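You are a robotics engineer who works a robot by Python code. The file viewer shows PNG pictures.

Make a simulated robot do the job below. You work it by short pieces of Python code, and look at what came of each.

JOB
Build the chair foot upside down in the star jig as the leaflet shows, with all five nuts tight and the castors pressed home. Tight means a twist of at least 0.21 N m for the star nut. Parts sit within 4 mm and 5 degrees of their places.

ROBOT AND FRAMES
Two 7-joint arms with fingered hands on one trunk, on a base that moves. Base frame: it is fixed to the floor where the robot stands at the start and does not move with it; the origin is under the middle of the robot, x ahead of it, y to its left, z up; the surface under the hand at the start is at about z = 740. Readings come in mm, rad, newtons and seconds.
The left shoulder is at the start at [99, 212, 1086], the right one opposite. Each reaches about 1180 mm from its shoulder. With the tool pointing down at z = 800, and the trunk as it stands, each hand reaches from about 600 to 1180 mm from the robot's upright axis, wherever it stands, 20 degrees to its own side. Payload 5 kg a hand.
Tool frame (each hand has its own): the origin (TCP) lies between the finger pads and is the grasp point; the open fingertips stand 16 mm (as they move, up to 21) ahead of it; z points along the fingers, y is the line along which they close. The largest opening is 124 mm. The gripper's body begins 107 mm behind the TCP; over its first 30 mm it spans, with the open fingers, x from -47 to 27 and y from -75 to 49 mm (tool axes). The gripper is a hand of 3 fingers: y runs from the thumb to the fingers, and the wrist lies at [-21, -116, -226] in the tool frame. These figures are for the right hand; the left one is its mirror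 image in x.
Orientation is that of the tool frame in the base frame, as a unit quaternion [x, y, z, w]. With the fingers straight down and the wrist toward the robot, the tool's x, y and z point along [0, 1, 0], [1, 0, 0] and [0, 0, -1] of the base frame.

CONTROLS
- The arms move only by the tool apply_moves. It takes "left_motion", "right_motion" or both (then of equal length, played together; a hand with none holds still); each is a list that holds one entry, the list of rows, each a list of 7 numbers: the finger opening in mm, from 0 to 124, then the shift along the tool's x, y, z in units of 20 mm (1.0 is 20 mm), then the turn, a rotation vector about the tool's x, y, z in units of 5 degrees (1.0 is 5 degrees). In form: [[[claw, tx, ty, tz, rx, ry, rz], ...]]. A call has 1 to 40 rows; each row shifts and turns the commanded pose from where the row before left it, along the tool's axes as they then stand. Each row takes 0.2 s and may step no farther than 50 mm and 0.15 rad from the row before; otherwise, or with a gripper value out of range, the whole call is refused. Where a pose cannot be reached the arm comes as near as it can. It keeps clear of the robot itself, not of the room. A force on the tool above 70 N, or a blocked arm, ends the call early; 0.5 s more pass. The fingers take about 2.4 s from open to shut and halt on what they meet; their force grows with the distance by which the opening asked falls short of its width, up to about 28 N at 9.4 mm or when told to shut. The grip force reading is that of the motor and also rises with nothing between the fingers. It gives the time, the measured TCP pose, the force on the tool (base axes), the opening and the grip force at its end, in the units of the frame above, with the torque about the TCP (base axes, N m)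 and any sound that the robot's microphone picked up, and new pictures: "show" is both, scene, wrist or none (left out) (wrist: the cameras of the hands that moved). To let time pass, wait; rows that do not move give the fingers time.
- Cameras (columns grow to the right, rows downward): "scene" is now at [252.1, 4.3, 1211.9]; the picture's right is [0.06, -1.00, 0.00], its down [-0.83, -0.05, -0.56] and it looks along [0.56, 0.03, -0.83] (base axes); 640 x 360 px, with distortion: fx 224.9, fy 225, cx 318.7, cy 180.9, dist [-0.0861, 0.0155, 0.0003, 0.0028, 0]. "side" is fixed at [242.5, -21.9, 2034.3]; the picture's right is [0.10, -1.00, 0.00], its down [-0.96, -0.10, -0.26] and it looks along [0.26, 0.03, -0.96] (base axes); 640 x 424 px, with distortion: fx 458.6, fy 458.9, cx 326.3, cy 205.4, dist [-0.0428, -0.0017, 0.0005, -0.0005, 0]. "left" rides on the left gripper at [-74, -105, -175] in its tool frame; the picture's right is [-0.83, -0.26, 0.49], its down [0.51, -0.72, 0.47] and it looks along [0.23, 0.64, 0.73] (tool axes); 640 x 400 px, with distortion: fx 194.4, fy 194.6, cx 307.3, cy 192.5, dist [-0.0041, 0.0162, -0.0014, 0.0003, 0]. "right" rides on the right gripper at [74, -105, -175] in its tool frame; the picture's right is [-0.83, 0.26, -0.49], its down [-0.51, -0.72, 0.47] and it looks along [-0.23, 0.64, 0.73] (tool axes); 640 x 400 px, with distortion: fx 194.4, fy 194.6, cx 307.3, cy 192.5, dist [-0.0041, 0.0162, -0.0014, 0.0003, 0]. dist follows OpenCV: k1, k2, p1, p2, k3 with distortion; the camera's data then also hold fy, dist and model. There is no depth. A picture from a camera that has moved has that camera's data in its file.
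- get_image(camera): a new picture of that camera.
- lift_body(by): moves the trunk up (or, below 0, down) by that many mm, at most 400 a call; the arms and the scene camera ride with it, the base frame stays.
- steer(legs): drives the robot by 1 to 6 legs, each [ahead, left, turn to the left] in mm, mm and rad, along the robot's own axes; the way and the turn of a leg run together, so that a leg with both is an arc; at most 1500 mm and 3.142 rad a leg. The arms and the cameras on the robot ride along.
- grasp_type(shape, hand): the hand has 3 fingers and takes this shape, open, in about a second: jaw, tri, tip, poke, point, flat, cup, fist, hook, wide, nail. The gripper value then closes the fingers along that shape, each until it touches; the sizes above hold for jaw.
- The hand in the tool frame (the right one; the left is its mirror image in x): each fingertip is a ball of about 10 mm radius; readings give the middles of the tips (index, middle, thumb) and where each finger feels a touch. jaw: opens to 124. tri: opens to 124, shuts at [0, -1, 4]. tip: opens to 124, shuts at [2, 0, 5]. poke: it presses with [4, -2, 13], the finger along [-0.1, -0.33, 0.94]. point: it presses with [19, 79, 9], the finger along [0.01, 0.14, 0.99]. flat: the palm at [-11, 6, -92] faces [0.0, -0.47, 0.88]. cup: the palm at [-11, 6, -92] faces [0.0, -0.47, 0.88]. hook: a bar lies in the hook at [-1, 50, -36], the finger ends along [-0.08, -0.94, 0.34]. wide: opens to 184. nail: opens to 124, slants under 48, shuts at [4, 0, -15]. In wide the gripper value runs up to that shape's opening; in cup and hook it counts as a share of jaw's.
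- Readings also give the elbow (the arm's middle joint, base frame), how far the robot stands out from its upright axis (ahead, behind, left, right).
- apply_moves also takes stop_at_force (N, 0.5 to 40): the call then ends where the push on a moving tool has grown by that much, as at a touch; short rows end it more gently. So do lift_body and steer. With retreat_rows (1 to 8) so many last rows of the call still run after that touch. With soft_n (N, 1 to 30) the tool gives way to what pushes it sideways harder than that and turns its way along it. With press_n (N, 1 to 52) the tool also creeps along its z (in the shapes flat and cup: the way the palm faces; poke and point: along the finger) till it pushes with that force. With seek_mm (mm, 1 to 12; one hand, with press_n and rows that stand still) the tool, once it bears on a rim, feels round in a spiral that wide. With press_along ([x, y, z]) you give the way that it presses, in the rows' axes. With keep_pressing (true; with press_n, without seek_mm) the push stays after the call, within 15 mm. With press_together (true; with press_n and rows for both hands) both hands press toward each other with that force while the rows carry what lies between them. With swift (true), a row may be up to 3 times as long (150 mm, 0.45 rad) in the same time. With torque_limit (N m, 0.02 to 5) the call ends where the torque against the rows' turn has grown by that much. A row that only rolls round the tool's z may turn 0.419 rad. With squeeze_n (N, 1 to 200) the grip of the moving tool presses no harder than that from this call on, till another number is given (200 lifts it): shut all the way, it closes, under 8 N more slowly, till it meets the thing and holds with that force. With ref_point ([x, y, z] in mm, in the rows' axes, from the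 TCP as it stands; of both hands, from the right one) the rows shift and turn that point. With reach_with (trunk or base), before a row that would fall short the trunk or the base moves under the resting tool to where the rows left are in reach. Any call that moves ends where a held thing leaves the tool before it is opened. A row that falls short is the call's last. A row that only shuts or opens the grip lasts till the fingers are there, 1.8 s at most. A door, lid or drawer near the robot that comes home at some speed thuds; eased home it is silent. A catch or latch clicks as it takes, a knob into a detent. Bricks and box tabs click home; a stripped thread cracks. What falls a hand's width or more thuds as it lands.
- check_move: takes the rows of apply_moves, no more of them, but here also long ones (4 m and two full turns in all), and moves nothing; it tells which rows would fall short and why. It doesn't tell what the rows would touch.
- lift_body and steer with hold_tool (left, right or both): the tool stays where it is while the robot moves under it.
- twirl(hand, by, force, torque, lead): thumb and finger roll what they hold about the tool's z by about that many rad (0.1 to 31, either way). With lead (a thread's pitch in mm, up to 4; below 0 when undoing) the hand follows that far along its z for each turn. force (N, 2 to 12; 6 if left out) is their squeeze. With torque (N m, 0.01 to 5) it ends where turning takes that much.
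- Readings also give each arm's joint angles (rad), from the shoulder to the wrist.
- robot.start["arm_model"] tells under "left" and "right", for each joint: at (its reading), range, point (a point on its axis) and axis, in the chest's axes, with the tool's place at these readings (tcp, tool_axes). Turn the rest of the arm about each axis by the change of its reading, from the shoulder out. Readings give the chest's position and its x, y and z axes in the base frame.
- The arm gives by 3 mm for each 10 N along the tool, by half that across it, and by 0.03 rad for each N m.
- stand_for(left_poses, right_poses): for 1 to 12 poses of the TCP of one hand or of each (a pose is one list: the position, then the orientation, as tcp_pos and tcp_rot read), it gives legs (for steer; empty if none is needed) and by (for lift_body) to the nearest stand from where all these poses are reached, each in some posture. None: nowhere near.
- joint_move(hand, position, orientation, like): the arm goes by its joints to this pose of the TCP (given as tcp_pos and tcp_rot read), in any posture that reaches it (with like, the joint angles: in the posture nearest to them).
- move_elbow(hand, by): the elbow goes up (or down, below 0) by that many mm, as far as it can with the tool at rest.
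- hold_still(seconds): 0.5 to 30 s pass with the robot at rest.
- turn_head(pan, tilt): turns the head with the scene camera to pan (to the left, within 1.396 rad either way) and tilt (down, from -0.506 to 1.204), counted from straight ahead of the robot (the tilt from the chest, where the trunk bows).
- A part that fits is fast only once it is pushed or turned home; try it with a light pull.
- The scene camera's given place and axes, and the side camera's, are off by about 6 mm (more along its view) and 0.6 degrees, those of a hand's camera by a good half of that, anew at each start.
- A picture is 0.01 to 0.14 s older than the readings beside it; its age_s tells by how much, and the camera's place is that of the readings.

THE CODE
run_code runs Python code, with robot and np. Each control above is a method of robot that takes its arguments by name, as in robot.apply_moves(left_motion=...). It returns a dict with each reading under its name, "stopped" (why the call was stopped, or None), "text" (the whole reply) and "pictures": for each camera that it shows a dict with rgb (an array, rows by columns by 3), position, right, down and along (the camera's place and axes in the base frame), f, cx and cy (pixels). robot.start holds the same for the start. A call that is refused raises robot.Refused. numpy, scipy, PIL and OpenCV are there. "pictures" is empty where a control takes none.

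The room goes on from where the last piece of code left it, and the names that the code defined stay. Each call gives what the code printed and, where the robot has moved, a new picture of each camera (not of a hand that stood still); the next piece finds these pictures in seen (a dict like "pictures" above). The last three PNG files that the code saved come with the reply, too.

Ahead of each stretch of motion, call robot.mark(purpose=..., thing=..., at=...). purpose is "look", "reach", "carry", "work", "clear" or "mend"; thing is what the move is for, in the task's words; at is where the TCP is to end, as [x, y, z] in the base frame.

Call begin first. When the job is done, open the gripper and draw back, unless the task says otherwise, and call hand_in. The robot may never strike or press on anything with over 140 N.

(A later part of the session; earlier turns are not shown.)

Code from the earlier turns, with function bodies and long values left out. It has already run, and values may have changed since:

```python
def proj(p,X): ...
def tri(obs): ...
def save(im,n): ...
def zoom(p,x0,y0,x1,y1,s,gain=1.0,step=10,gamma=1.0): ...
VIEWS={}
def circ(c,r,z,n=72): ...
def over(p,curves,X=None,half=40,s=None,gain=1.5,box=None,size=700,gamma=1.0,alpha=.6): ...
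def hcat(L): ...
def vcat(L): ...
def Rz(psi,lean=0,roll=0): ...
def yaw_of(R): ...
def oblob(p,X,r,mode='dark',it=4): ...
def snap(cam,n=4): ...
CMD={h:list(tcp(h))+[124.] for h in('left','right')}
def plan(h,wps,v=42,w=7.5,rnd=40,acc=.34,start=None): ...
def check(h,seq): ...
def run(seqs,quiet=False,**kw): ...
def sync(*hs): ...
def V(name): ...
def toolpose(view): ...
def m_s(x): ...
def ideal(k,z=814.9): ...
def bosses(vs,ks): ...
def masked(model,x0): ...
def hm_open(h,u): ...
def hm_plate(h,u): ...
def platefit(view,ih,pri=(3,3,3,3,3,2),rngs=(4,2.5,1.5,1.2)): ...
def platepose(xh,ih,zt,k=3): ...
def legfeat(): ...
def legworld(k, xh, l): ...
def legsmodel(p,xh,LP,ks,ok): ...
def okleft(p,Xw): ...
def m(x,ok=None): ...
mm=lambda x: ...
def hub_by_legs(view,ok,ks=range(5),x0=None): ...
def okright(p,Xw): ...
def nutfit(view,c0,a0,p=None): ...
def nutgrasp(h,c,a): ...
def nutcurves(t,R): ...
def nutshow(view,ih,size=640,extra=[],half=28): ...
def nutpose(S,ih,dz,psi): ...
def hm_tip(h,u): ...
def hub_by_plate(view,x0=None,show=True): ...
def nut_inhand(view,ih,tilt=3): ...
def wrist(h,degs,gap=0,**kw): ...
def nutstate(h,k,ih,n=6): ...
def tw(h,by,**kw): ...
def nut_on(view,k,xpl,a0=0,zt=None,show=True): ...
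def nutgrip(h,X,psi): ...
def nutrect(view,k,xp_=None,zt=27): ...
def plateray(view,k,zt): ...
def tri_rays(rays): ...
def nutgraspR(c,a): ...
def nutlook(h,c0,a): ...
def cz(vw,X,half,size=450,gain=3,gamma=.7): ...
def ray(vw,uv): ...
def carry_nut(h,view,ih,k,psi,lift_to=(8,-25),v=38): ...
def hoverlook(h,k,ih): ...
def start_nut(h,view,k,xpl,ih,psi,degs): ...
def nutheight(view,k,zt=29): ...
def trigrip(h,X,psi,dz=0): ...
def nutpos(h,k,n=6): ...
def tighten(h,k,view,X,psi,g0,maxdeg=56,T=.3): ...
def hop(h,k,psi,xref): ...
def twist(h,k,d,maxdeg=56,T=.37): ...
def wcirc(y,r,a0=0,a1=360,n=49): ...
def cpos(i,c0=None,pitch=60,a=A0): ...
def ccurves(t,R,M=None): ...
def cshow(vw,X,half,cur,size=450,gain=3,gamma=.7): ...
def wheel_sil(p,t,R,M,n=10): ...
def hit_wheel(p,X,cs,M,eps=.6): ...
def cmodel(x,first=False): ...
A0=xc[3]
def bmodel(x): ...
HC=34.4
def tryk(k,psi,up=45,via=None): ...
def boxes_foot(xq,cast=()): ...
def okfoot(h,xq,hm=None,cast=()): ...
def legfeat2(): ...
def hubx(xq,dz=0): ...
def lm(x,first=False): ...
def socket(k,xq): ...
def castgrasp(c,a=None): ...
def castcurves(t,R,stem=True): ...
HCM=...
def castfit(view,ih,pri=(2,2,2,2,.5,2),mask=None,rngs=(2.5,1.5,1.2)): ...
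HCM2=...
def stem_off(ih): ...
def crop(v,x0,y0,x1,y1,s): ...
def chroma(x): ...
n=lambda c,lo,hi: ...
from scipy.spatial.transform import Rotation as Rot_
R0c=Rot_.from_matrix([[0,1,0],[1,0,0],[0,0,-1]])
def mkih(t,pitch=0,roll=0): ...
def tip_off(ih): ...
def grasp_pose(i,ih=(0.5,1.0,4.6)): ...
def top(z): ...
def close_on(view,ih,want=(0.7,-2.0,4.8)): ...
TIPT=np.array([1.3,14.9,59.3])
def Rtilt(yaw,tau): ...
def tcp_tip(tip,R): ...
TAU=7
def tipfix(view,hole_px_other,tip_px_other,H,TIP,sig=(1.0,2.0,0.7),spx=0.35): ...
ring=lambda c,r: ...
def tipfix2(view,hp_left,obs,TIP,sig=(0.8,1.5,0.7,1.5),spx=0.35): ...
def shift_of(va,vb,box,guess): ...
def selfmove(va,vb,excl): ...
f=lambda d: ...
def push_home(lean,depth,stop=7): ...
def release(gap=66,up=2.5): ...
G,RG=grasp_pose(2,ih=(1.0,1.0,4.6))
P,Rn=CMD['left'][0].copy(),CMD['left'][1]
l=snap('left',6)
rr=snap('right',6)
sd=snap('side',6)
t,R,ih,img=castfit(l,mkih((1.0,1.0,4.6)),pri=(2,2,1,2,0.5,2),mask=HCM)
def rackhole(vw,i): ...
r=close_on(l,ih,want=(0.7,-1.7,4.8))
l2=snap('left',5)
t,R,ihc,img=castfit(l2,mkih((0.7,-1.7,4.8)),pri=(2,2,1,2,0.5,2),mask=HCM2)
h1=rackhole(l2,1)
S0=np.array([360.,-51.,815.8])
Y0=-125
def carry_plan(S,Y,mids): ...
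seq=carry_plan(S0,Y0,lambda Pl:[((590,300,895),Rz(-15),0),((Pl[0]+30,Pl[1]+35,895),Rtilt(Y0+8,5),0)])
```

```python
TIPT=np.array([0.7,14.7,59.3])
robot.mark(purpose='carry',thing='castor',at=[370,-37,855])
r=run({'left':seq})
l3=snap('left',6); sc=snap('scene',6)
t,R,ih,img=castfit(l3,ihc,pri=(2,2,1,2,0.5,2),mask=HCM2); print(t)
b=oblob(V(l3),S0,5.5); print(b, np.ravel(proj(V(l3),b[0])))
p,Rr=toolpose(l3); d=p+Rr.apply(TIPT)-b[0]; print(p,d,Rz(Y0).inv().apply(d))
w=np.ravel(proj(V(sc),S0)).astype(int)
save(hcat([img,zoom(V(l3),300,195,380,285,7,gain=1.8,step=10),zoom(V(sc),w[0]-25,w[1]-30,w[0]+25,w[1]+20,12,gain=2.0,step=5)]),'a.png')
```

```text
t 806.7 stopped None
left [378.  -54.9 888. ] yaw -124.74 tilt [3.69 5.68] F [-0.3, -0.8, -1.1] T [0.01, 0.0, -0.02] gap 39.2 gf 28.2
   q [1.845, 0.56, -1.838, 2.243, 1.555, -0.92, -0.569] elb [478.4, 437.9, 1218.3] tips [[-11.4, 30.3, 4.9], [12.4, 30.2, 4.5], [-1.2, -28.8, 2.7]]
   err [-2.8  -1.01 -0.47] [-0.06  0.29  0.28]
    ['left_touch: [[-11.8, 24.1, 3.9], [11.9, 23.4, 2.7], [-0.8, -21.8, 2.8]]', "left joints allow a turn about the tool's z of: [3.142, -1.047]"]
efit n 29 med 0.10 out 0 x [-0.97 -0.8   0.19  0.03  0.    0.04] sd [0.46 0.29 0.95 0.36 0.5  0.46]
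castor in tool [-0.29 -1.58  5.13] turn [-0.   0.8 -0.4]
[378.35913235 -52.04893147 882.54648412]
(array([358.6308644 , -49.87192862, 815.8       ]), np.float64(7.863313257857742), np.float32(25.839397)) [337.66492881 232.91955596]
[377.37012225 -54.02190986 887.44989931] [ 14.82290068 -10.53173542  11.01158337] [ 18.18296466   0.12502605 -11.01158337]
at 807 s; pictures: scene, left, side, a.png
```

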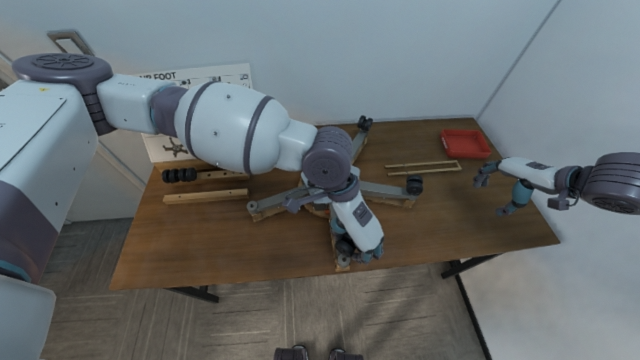

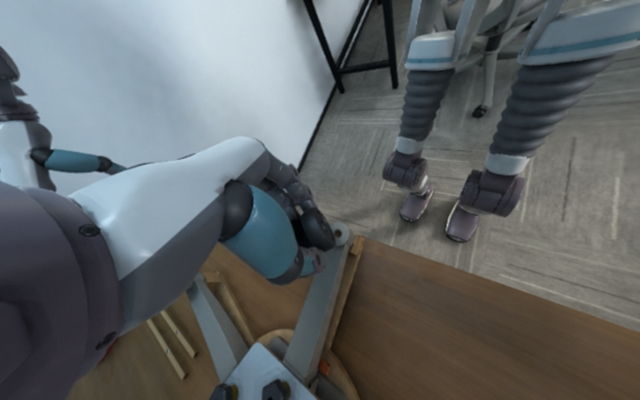

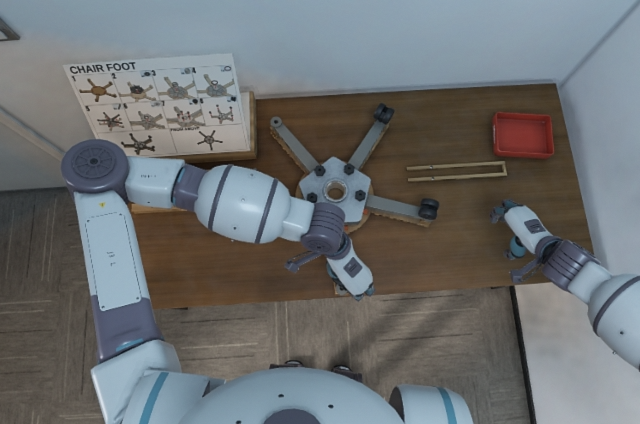

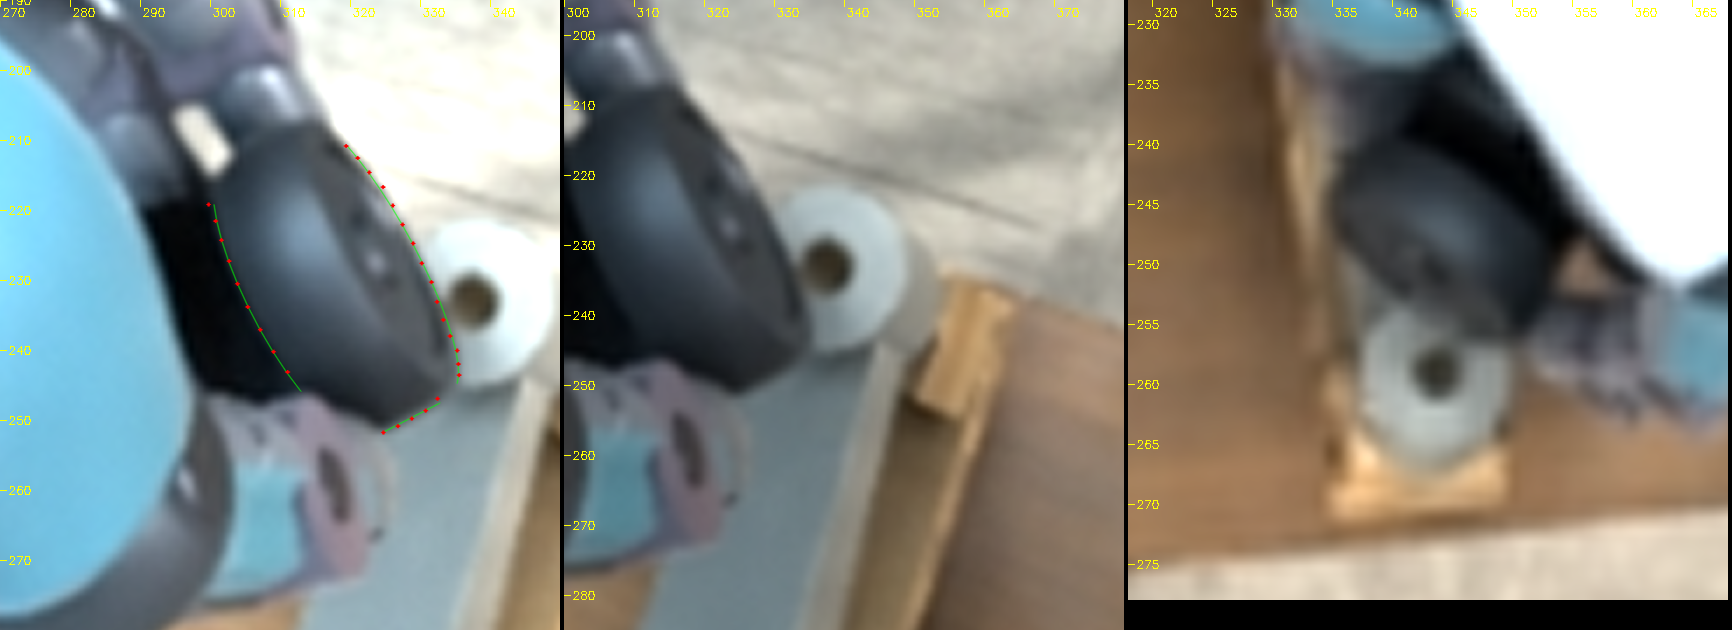

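```python
TIPT=np.array([0.3,14.5,59.3])
def enter(d,Y,depth=4.0):
    P,Rn=CMD['left'][0].copy(),CMD['left'][1]
    yv=Rz(Y).apply([0,1,0]); mv=-d-0.7*yv; h=d[2]
    rows=[(0.15,0.06*(h-3.7)),(0.42,0.22*(h-3.7)),(0.70,0.48*(h-3.7)),(0.92,0.78*(h-3.7)),(1,h-3.7)]
    rows+=[(1,z) for z in np.linspace(h-3.7,h+depth,8)[1:]]
    seq=[(P+np.array([mv[0]*u,mv[1]*u,-z]),Rn,0) for u,z in rows]
    return run({'left':seq},stop_at_force=2.2)
d=p+Rr.apply(TIPT)-b[0]; d[2]+=0.3; print(d); H0=b[0]
robot.mark(purpose='work',thing='castor',at=[369,-37,855])
r=enter(d,Y0)
l4=snap('left',6); sc2=snap('scene',6)
t4,R4,ih4,img=castfit(l4,ih,pri=(2,2,1,2,0.5,2),mask=HCM2); print(t4,'axle-hole',Rz(Y0).inv().apply(t4-H0))
save(hcat([img,zoom(V(l4),300,195,380,285,7,gain=1.8,step=10),zoom(V(sc2),w[0]-25,w[1]-30,w[0]+25,w[1]+20,12,gain=2.0,step=5)]),'a.png')
```

```text
[ 14.60751347 -10.14066013  11.33743809]
t 809.6 stopped None
left [362.4 -44.2 872.3] yaw -124.99 tilt [3.85 5.74] F [0.1, -0.9, -0.5] T [-0.05, 0.0, -0.01] gap 34.5 gf 28.3
   q [1.824, 0.578, -1.873, 2.269, 1.497, -0.901, -0.553] elb [473.7, 439.0, 1210.1] tips [[-11.6, 27.0, 3.4], [13.4, 27.2, 3.7], [-0.8, -25.9, 3.2]]
   err [-4.2  -1.02 -0.84] [0.02 0.15 0.03]
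    ['left_touch: [[-11.8, 24.1, 4.0], [13.2, 23.0, 3.5], [-1.1, -21.4, 2.9]]', "left joints allow a turn about the tool's z of: [3.316, -1.047]"]
efit n 32 med 0.15 out 0 x [ 0.24 -0.02 -0.25 -0.62 -0.    0.88] sd [0.46 0.28 0.95 0.36 0.5  0.45]
castor in tool [-0.3  -1.34  5.38] turn [-0.   0.2 -1.3]
[365.03426277 -43.06487152 867.37391178] axle-hole [  1.34098931  -9.24885316 -51.57391178]
at 810 s; pictures: scene, left, side, a.png
```

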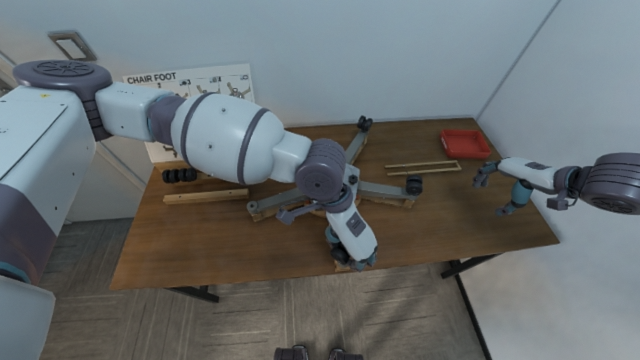

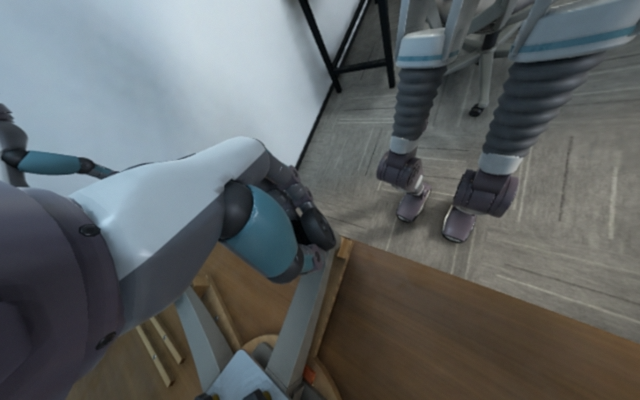

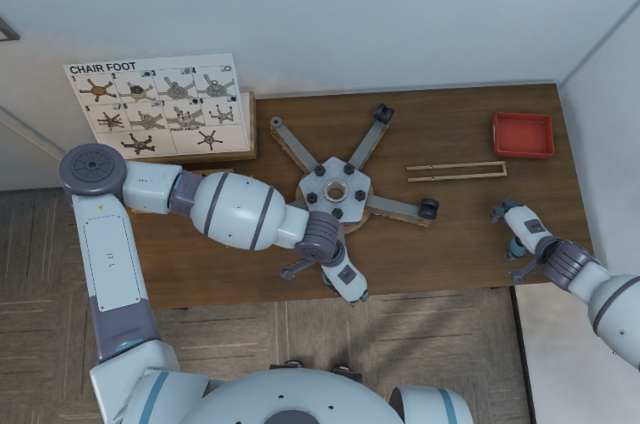

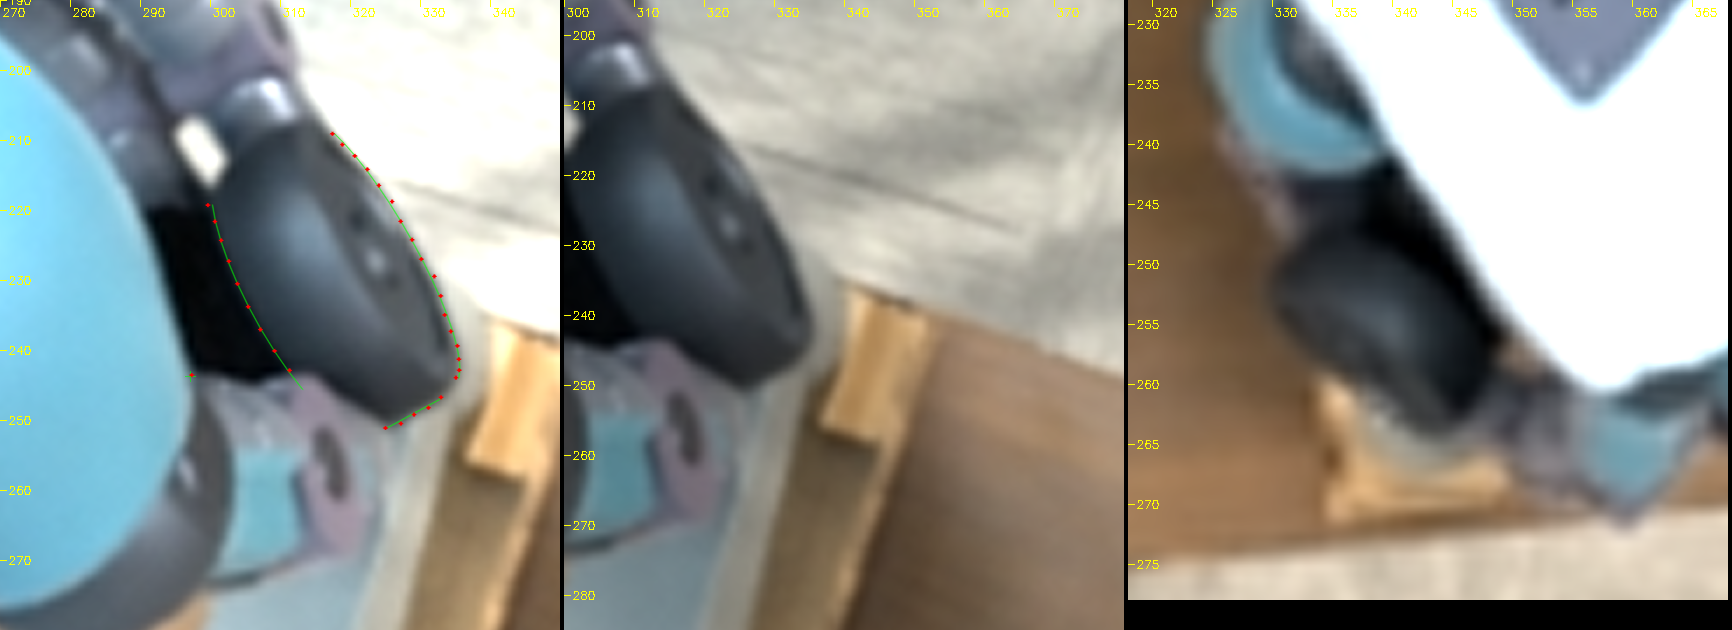

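```python
print(type(castcurves(t,R)), [ (type(c), len(c)) for c in castcurves(t,R)][:3])
def seated(H,yaw,tr=16.6,pitch=0):
    Rc=Rz(yaw)*Rot_.from_rotvec(np.radians([pitch,0,0]))*R0c
    return np.array(H)+Rc.apply([-tr,0,HC]),Rc
vs_=snap('side',8); vr_=snap('right',8); vc_=snap('scene',8)
ims=[]
for Hn,yaw in (((586,-277,815.8),-99.6),((870,-130,815.8),-26.6)):
    row=[]
    for now,old,half in ((vs_,'side150',18),(vr_,'right153',30 if yaw<-50 else 20),(vc_,'scene151',15)):
        Hb=oblob(V(old),np.array(Hn,float),5.5)[0]
        uv=np.ravel(proj(V(old),Hb))
        # carry the pixel over to the present view by the shift of the plate
        box={'side':(300,160,370,222),'righ':(90,10,190,85),'scen':(305,158,355,200)}[old[:4]]
        tt,Rc=seated(Hb,yaw)
        vv=dict(V(old)); vv['rgb']=V(now)['rgb']; vv['f32']=V(now)['f32']; VIEWS['tmp']=vv
        row.append(cshow('tmp',tt-np.array([0,0,10]),half,castcurves(tt,Rc)+[circ(Hb[:2],17,815.8)],size=560,gain=2))
    ims.append(hcat(row))
save(vcat(ims),'a.png')
```

```text
<class 'list'> [(<class 'tuple'>, 2), (<class 'tuple'>, 2), (<class 'tuple'>, 2)]
Traceback (most recent call last):
  File "code218", line 16, in <module>
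    row.append(cshow('tmp',tt-np.array([0,0,10]),half,castcurves(tt,Rc)+[circ(Hb[:2],17,815.8)],size=560,gain=2))
               ~~~~~^^^^^^^^^^^^^^^^^^^^^^^^^^^^^^^^^^^^^^^^^^^^^^^^^^^^^^^^^^^^^^^^^^^^^^^^^^^^^^^^^^^^^^^^^^^^
  File "code161", line 12, in cshow
    im=over(V(vw),cur,X=np.array(X,float),half=half,size=size,gain=gain,gamma=gamma,alpha=.45); cv2.putText(im,vw,(size-110,size-10),0,.6,(0,255,0),1); return im
            ~^^^^
  File "code30", line 56, in V
    def V(name): return cor(VIEWS[name][1],VIEWS[name][0],CAL[VIEWS[name][0]]+DV.get(name,0))
                            ~~~~~~~~~~~^^^
KeyError: 1
at 810 s; pictures: none, as the robot has not moved
```

```python
del VIEWS['tmp']
ims=[]
for Hn,yaw in (((586,-277,815.8),-99.6),((870,-130,815.8),-26.6)):
    row=[]
    for now,old,half in ((vs_,'side150',18),(vr_,'right153',30 if yaw<-50 else 20),(vc_,'scene151',15)):
        Hb=oblob(V(old),np.array(Hn,float),5.5)[0]
        tt,Rc=seated(Hb,yaw)
        box={'side':(240,215,300,240),'righ':(140,40,200,110),'scen':(250,190,300,218)}[old[:4]]
        sh=shift_of(old,now,box,(0,0)); print(now,sh)
        vv=dict(V(old)); vv['rgb']=V(now)['rgb']; vv['f32']=V(now)['f32']; vv['cx']=vv['cx']+sh[0]; vv['cy']=vv['cy']+sh[1]
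        row.append(over(vv,castcurves(tt,Rc)+[circ(Hb[:2],17,815.8)],X=tt-np.array([0,0,10]),half=half,size=560,gain=2,alpha=0.45))
    ims.append(hcat(row))
save(vcat(ims),'a.png')
```

```text
side215 [ 0.0183831 -0.0649786]
right216 [-0.00260349 -0.02375637]
scene217 [0.01180349 0.0724432 ]
side215 [ 0.0183831 -0.0649786]
right216 [-0.00260349 -0.02375637]
scene217 [0.01180349 0.0724432 ]
at 810 s; pictures: a.png
```

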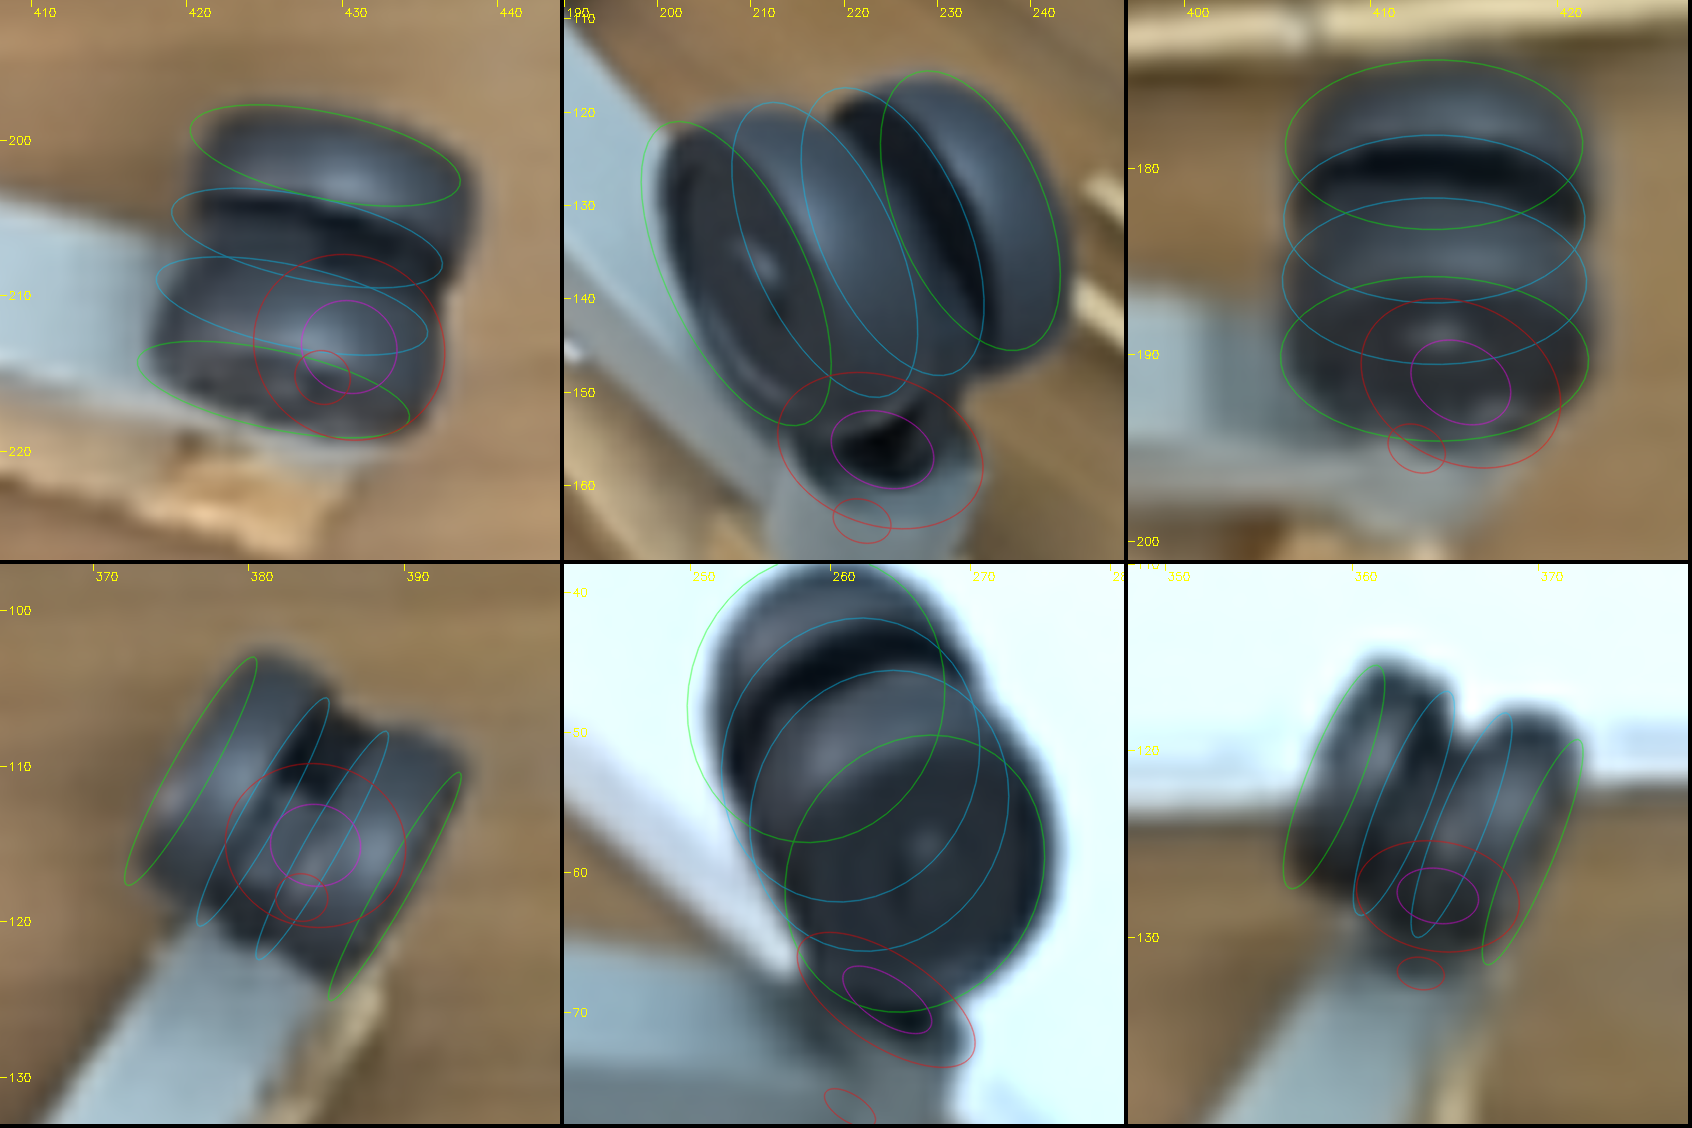

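```python
def press_home(lean,n=8,N=8):
    P,Rn=CMD['left'][0].copy(),CMD['left'][1]
    pt=TIPT-np.array([0,0,2.]); piv=P+Rn.apply(pt); seq=[]
    for u in ([0.35,0.75]+[1]*(n-2)):
        Ru=Rn*Rot_.from_rotvec(np.radians([-lean*u,0,0])); seq.append((piv-Ru.apply(pt),Ru,0))
    dn=Ru.inv().apply([0,0,-1.])
    return run({'left':seq},press_n=N,press_along=list(map(float,dn)))
r=press_home(3.8,n=9)
l5=snap('left',5)
t5,R5,ih5,img=castfit(l5,ih,pri=(2,2,1.5,2,0.5,2),mask=HCM2); print(t5,'axle-hole',Rz(Y0).inv().apply(t5-H0))
save(img,'a.png')
```

```text
t 811.6 stopped None
left [365.6 -41.1 857.1] yaw -124.80 tilt [2.05 2.72] F [0.6, 1.8, 8.2] T [0.03, -0.03, 0.0] gap 34.1 gf 28.2
   q [1.777, 0.616, -1.869, 2.241, 1.534, -0.857, -0.654] elb [460.0, 460.5, 1196.5] tips [[-11.6, 27.0, 3.4], [13.4, 27.2, 3.7], [-0.8, -25.9, 3.2]]
   err [ -3.22  -1.09 -15.42] [ 0.09 -0.23  0.19]
    ['left_touch: [[-11.6, 23.6, 3.6], [12.5, 22.4, 4.3], [-0.9, -23.0, 3.0]]', "left joints allow a turn about the tool's z of: [3.491, -1.222]", 'heard: snap']
efit n 30 med 0.14 out 0 x [-0.17  0.54 -0.01 -1.08  0.    0.25] sd [0.6  0.37 1.25 0.41 0.5  0.54]
castor in tool [ 0.25 -1.76  5.13] turn [-0.  -0.3 -0.7]
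[367.46783474 -39.39809509 852.30848081] axle-hole [  1.23127821 -13.6483401  -36.50848081]
at 812 s; pictures: scene, left, side, a.png
```

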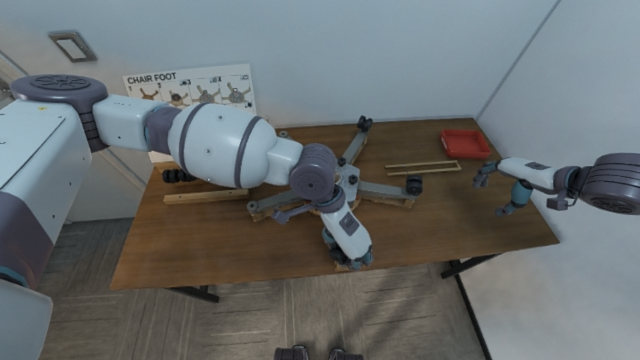

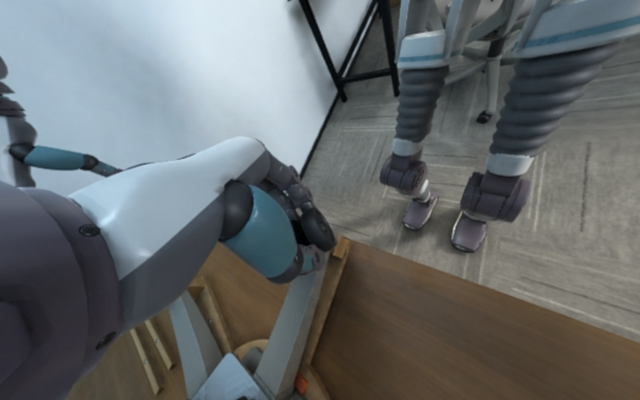

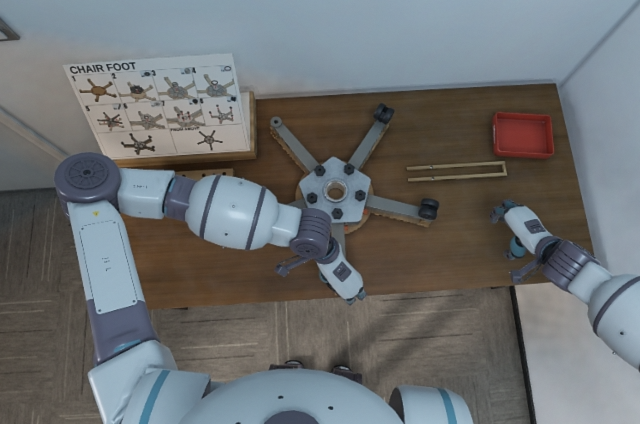

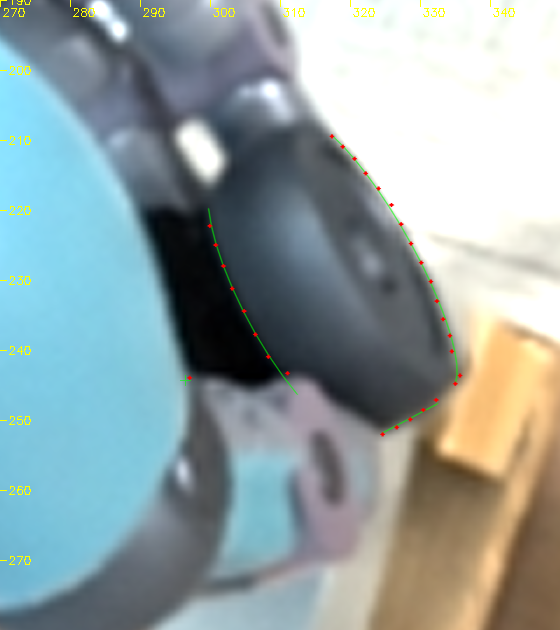

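```python
def release(gap=66):
    sync('left'); CMD['left'][2]=0
    P,Rn=CMD['left'][0].copy(),CMD['left'][1]
    robot.mark(purpose='clear',thing='castor',at=[round(float(P[0])),round(float(P[1])),900])
    r=run({'left':[(P.copy(),Rn,gap)]})
    assert r['left_finger_gap']>gap-6
    sync('left'); CMD['left'][2]=gap
    return CMD['left'][0].copy(),CMD['left'][1]
P,Rn=release()
G,RG=grasp_pose(3,ih=(0.7,0.8,4.6)); print(G)
seq=plan('left',[((P[0],P[1],903),Rz(-123),66,25),((P[0]+30,P[1]+45,910),Rz(-112),66),((575,330,888),Rz(-5),62),((G[0]+3,G[1]-50,870),Rz(7),60),((G[0],G[1],853),RG,60,25),(G,RG,60,14)],rnd=30)
for p,R,g in seq: print(np.round(p,1), round(yaw_of(R),1), round(g,1))
print(check('left',seq))
```

```text
t 814.2 stopped None
left [365.6 -41.1 857.4] yaw -124.94 tilt [2.06 2.72] F [-0.2, -0.3, -0.2] T [0.03, -0.05, 0.01] gap 67.1 gf 0.0
   q [1.777, 0.618, -1.869, 2.241, 1.536, -0.857, -0.654] elb [458.9, 461.8, 1194.9] tips [[-10.7, 41.9, 5.8], [12.6, 42.1, 5.0], [0.0, -44.4, 3.0]]
   err [0.  0.  0.3] [ 0.    0.   -0.14]
    ["left joints allow a turn about the tool's z of: [3.491, -1.222]"]
[614.02102767 497.15326041 803.48003217]
[365.6 -41.1 864.4] -124.6 66.0
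[365.8 -40.8 885. ] -123.8 66.0
[372.5 -30.7 902.3] -121.0 66.0
[389.   -5.7 908.1] -114.4 66.0
[404.   19.4 908.7] -107.0 65.8
[416.5  41.9 907.4] -99.5 65.5
[428.9  64.5 905.9] -92.1 65.3
[441.4  87.2 904.4] -84.7 65.0
[453.9 109.8 902.9] -77.2 64.7
[466.3 132.5 901.3] -69.8 64.4
[478.8 155.1 899.8] -62.4 64.1
[491.3 177.8 898.3] -54.9 63.9
[503.7 200.4 896.7] -47.5 63.6
[516.2 223.1 895.2] -40.1 63.3
[528.6 245.7 893.7] -32.7 63.0
[541.1 268.4 892.2] -25.2 62.8
[553.6 291.  890.6] -17.8 62.5
[565.9 313.7 889. ] -10.4 62.2
[578.5 341.  886.1] -3.9 61.8
[592.8 379.7 880.4] 0.1 61.2
[606.6 418.1 874.5] 4.0 60.5
[614.3 447.6 868.7] 7.1 60.0
[615.6 471.3 861.8] 8.2 60.0
[614.5 489.7 850.5] 9.3 60.0
[614.1 496.  838.1] 9.4 60.0
[614.  497.2 824.4] 9.4 60.0
[614.  497.2 810.5] 9.4 60.0
[614.  497.2 803.5] 9.4 60.0
every row is in reach
left fingertips at the last pose, as now bent (base frame): [[658.0, 492.0, 793.0], [654.0, 517.0, 793.0], [570.0, 490.0, 795.0]]
at 814 s; pictures: scene, left, side
```

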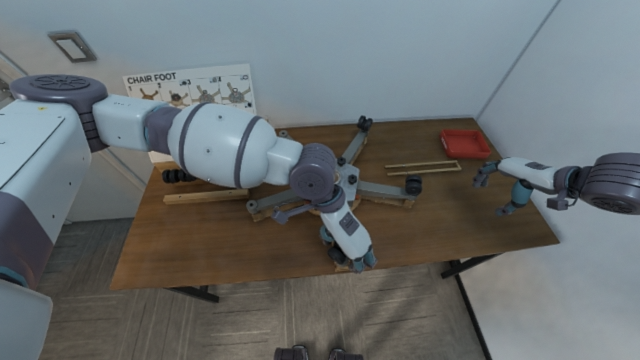

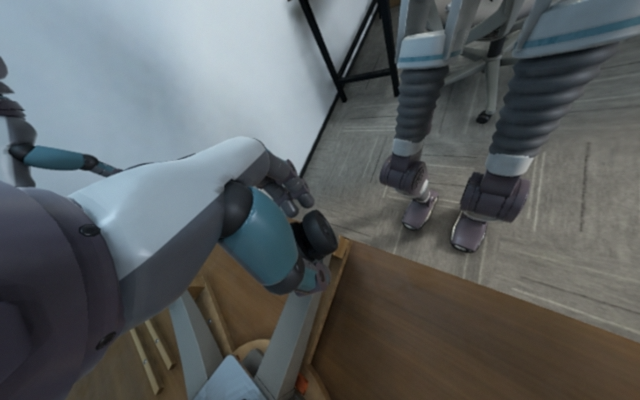

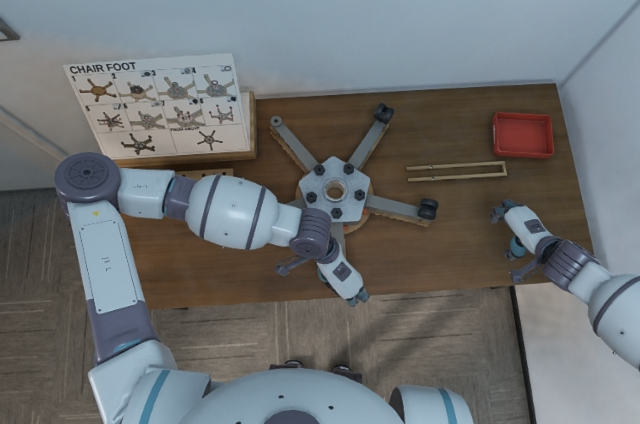

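```python
robot.mark(purpose='reach',thing='castor',at=[float(x) for x in np.round(G)])
r=run({'left':seq})
l=snap('left',6); sd=snap('side',8); sc=snap('scene',6)
t,R,ih,img=castfit(l,mkih((0.7,0.8,4.6)),pri=(2,2,1,2,0.5,2),mask=HCM); print(t,cpos(3))
print(rackhole(l,2),rackhole(l,1),stem_off(ih))
bosses(sd,[3,4])
print('plate shift px',shift_of('side150',sd,(300,160,370,222),(0,0)))
save(hcat([img,zoom(V(sd),315,260,365,310,12,gain=1.8,step=10),zoom(V(sc),320,235,370,285,12,gain=1.8,step=10)]),'a.png')
```

```text
t 820.2 stopped None
left [612.9 496.  798. ] yaw 9.25 tilt [-0.41  0.05] F [1.1, -0.6, -0.3] T [-0.01, 0.0, 0.03] gap 60.4 gf 0.0
   q [1.587, 1.428, -1.731, 1.932, 0.632, -0.703, 1.173] elb [154.1, 679.2, 1236.6] tips [[-13.1, 40.3, 5.6], [13.0, 40.0, 5.2], [-0.1, -40.8, 2.9]]
   err [-1.12 -1.15 -5.48] [ 0.05  0.41 -0.16]
    ["left joints allow a turn about the tool's z of: [0.349, -2.269]"]
efit n 41 med 0.19 out 0 x [ 1.22  2.23 -0.2  -2.01  0.    0.17] sd [0.47 0.27 0.77 0.37 0.5  0.46]
castor in tool [2.93 2.02 4.8 ] turn [ 0.  -2.  -0.2]
[615.9093736  500.15044074 793.309355  ] [614.69587805 497.97458675 798.88003217]
[-59.57485889  16.34048003  33.38461908] [-119.77039705   16.27582074   33.2226549 ] [ 1.77464275 18.61799836 39.18212833]
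boss 3 off [ 4.8 -0.6] 10.6
boss 4 off [1.8 0.7] 11.2
plate shift px [-0.49300672 -0.44695346]
at 820 s; pictures: scene, left, side, a.png
```

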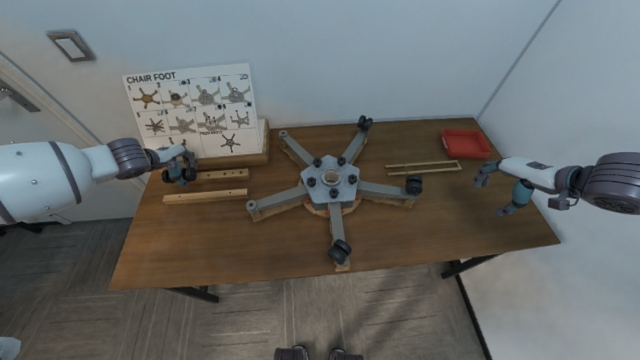

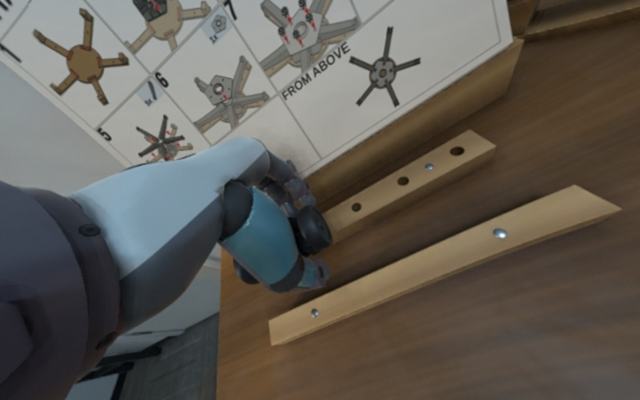

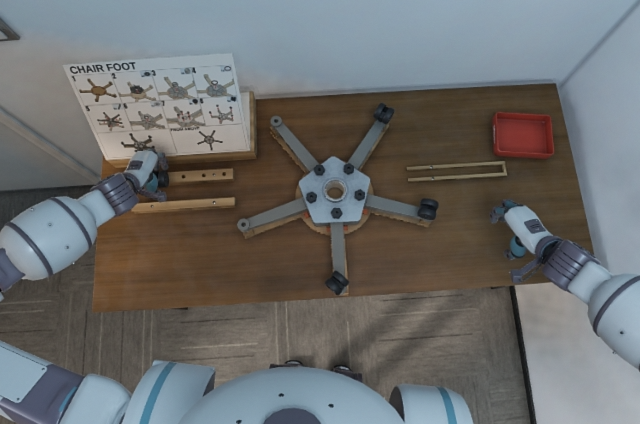

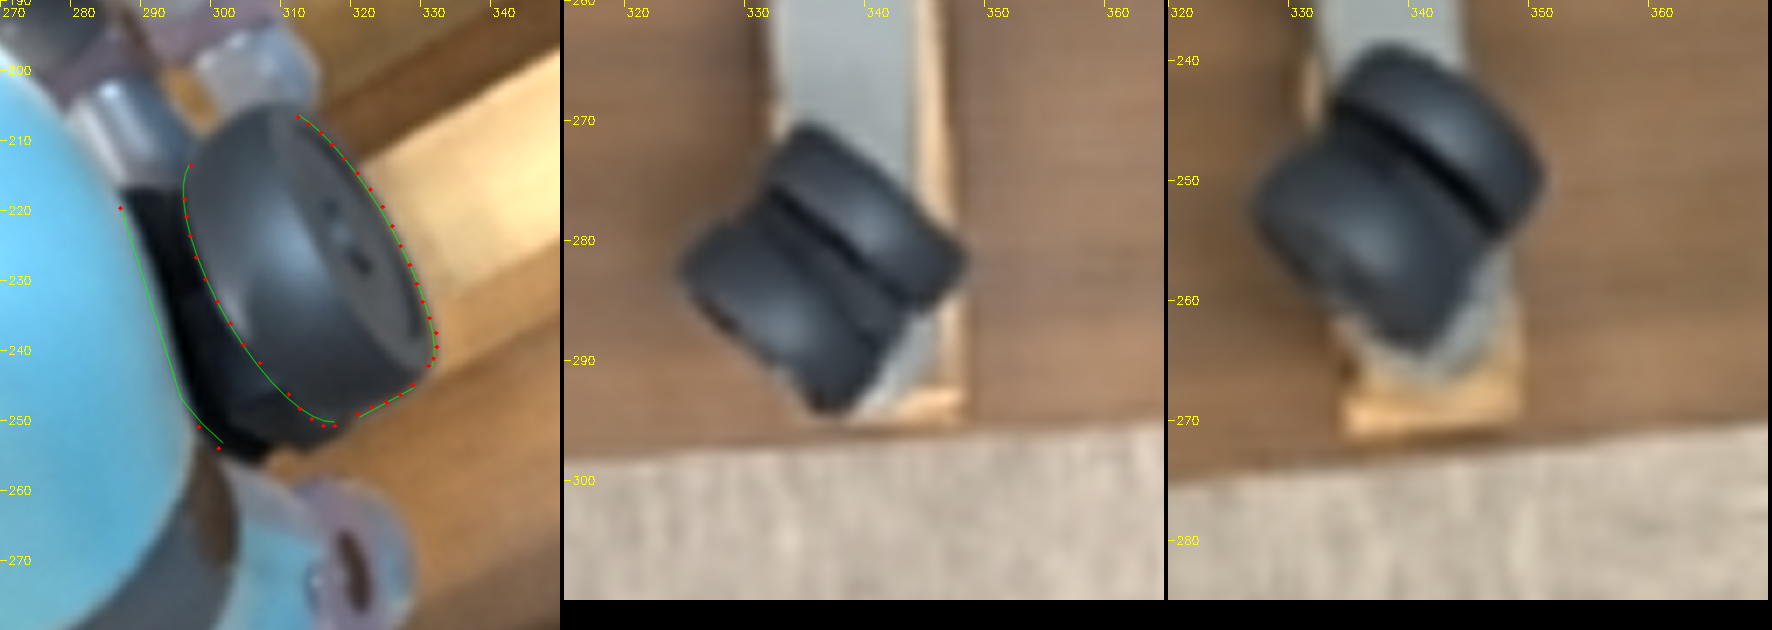

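```python
t,R,ih,img=castfit(l,mkih((0.5,-0.3,-1.0)),pri=(2,2,0.7,2,0.5,2),mask=HCM); print(t,cpos(3))
r=close_on(l,ih,want=(0.7,-1.5,4.8))
l2=snap('left',5)
t,R,ihc,img=castfit(l2,mkih((0.7,-1.5,4.8)),pri=(2,2,1,2,0.5,2),mask=HCM2); print(t)
h1=rackhole(l2,2); print(h1,rackhole(l2,1),stem_off(ihc))
save(hcat([img,zoom(V(l2),280,190,360,290,7,gain=2.4,step=10)]),'a.png')
S3=np.r_[np.array(ideal(3))[:2]+[4.8,-0.6],815.8]; print(S3,ideal(3),ideal(4))
```

```text
efit n 37 med 0.23 out 0 x [-0.14  0.59 -0.13 -0.81  0.    0.66] sd [0.39 0.25 0.7  0.37 0.5  0.55]
castor in tool [ 1.09 -0.44 -0.87] turn [ 0.  -0.8 -0.7]
[613.81426287 497.93586512 798.98936913] [614.69587805 497.97458675 798.88003217]
vsync [1.5 0.9 0.1] [ 0.05 -0.07 -0.08]
t 821.6 stopped None
left [614.9 497.1 803.2] yaw 9.66 tilt [ 0.11 -0.4 ] F [0.0, -0.7, 0.4] T [-0.02, 0.04, 0.04] gap 45.3 gf 27.6
   q [1.588, 1.435, -1.724, 1.939, 0.632, -0.702, 1.183] elb [152.9, 680.5, 1240.7] tips [[-11.6, 31.7, 4.6], [12.2, 32.0, 3.9], [0.5, -29.8, 3.1]]
   err [-0.53 -0.38 -0.58] [-0.4  -0.11  0.25]
    ['left_touch: [[-11.8, 24.8, 4.0], [12.5, 25.2, 3.0], [0.6, -24.0, 2.9]]', "left joints allow a turn about the tool's z of: [0.349, -2.269]"]
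efit n 29 med 0.19 out 0 x [ 1.16 -0.17 -0.1   0.61  0.    0.74] sd [0.46 0.32 0.96 0.37 0.5  0.58]
castor in tool [ 0.53 -0.34  4.9 ] turn [ 0.   0.6 -0.7]
[614.23181977 497.10791164 798.55387955]
[-58.98899026  14.69361116  39.44842704] [-119.56624152   13.98293211   39.89871025] [ 1.10570264 16.25885217 39.29745745]
[821.38776798 184.54011767 815.8       ] [816.58776798 185.14011767 814.9       ] [502.74422269 232.54846393 814.9       ]
at 822 s; pictures: scene, left, side, a.png
```

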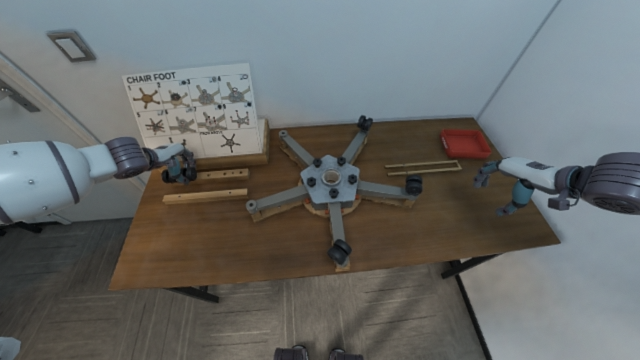

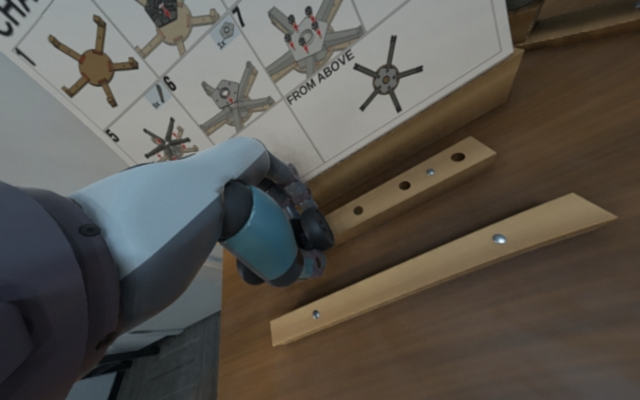

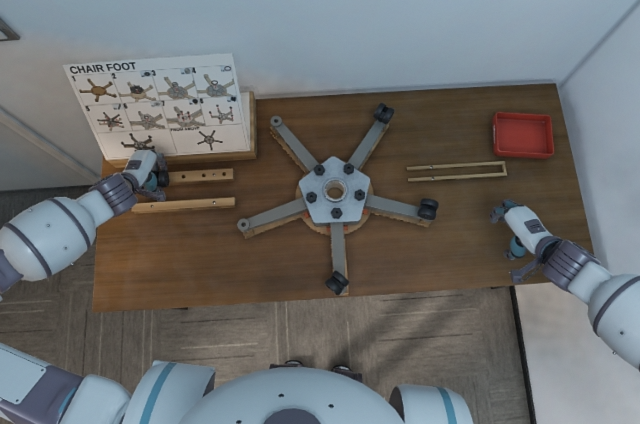

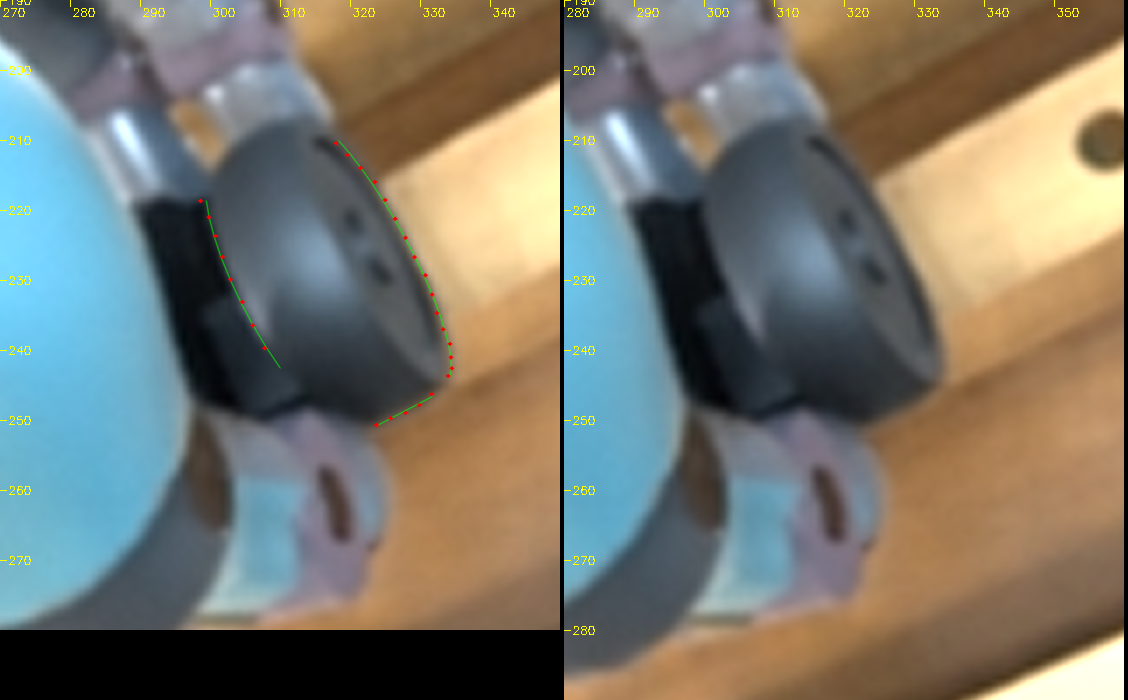

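```python
TIPT=np.array([0.8,14.6,59.3])
vs=V(sd); vc=V(sc)
for nm,a,b_ in (('top right',(232,53),(250,63)),('bottom right',(250,150),(258,153))):
    try: print(nm,tri([(vs,a),(vc,b_)]))
    except Exception as e: print(e)
Y3=-20
seq=carry_plan(S3,Y3,lambda Pl:[((640,330,890),Rz(2),0),((700,225,895),Rtilt(-10,2),0),((Pl[0]-35,Pl[1]+3,893),Rtilt(Y3+2,6),0)])
```

```text
top right (array([ 875.90086241,  271.47381107, 1060.17489375]), [array([ 0.8, -0.1]), array([-0.6,  0.1])])
bottom right (array([723.4048112 , 254.55068218, 804.86292763]), [array([-2.5,  0.7]), array([ 2. , -0.4])])
[615.4 497.5 806.8] 9.4 0 [630. 501. 747.]
[615.4 497.5 812.8] 9.4 0 [630. 501. 753.]
[615.4 497.5 820.8] 9.4 0 [630. 501. 761.]
[615.4 497.5 829.8] 9.4 0 [630. 501. 770.]
[615.4 496.7 836.6] 9.4 0.0 [630. 500. 777.]
[616.6 487.3 853.3] 9.4 0.0 [631. 491. 794.]
[620.7 459.3 863.1] 7.8 0.0 [635. 462. 804.]
[626.6 420.  871.3] 6.1 0.0 [641. 422. 812.]
[632.5 380.  879.6] 4.3 0.0 [647. 382. 820.]
[640.5 340.2 887.1] 2.4 0.0 [655. 342. 828.]
[656.  302.3 891.3] -1.2 0.0 [670. 303. 832.]
[676.3 266.4 893. ] -5.3 0.0 [690. 266. 833.]
[701.6 234.2 894.3] -9.6 0.0 [714. 233. 835.]
[738.8 217.5 894.1] -13.7 0.0 [749. 216. 834.]
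[771.2 211.5 893. ] -17.0 0.0 [780. 210. 833.]
[793.3 208.2 891.6] -18.6 0.0 [801. 206. 831.]
[812.4 206.3 889.3] -19.6 0.0 [820. 205. 829.]
[819.2 205.8 888.4] -20.0 0.0 [826. 204. 828.]
every row is in reach
left fingertips at the last pose, as now bent (base frame): [[845.0, 185.0, 881.0], [853.0, 208.0, 882.0], [791.0, 217.0, 890.0]]
at 822 s; pictures: scene, side
```

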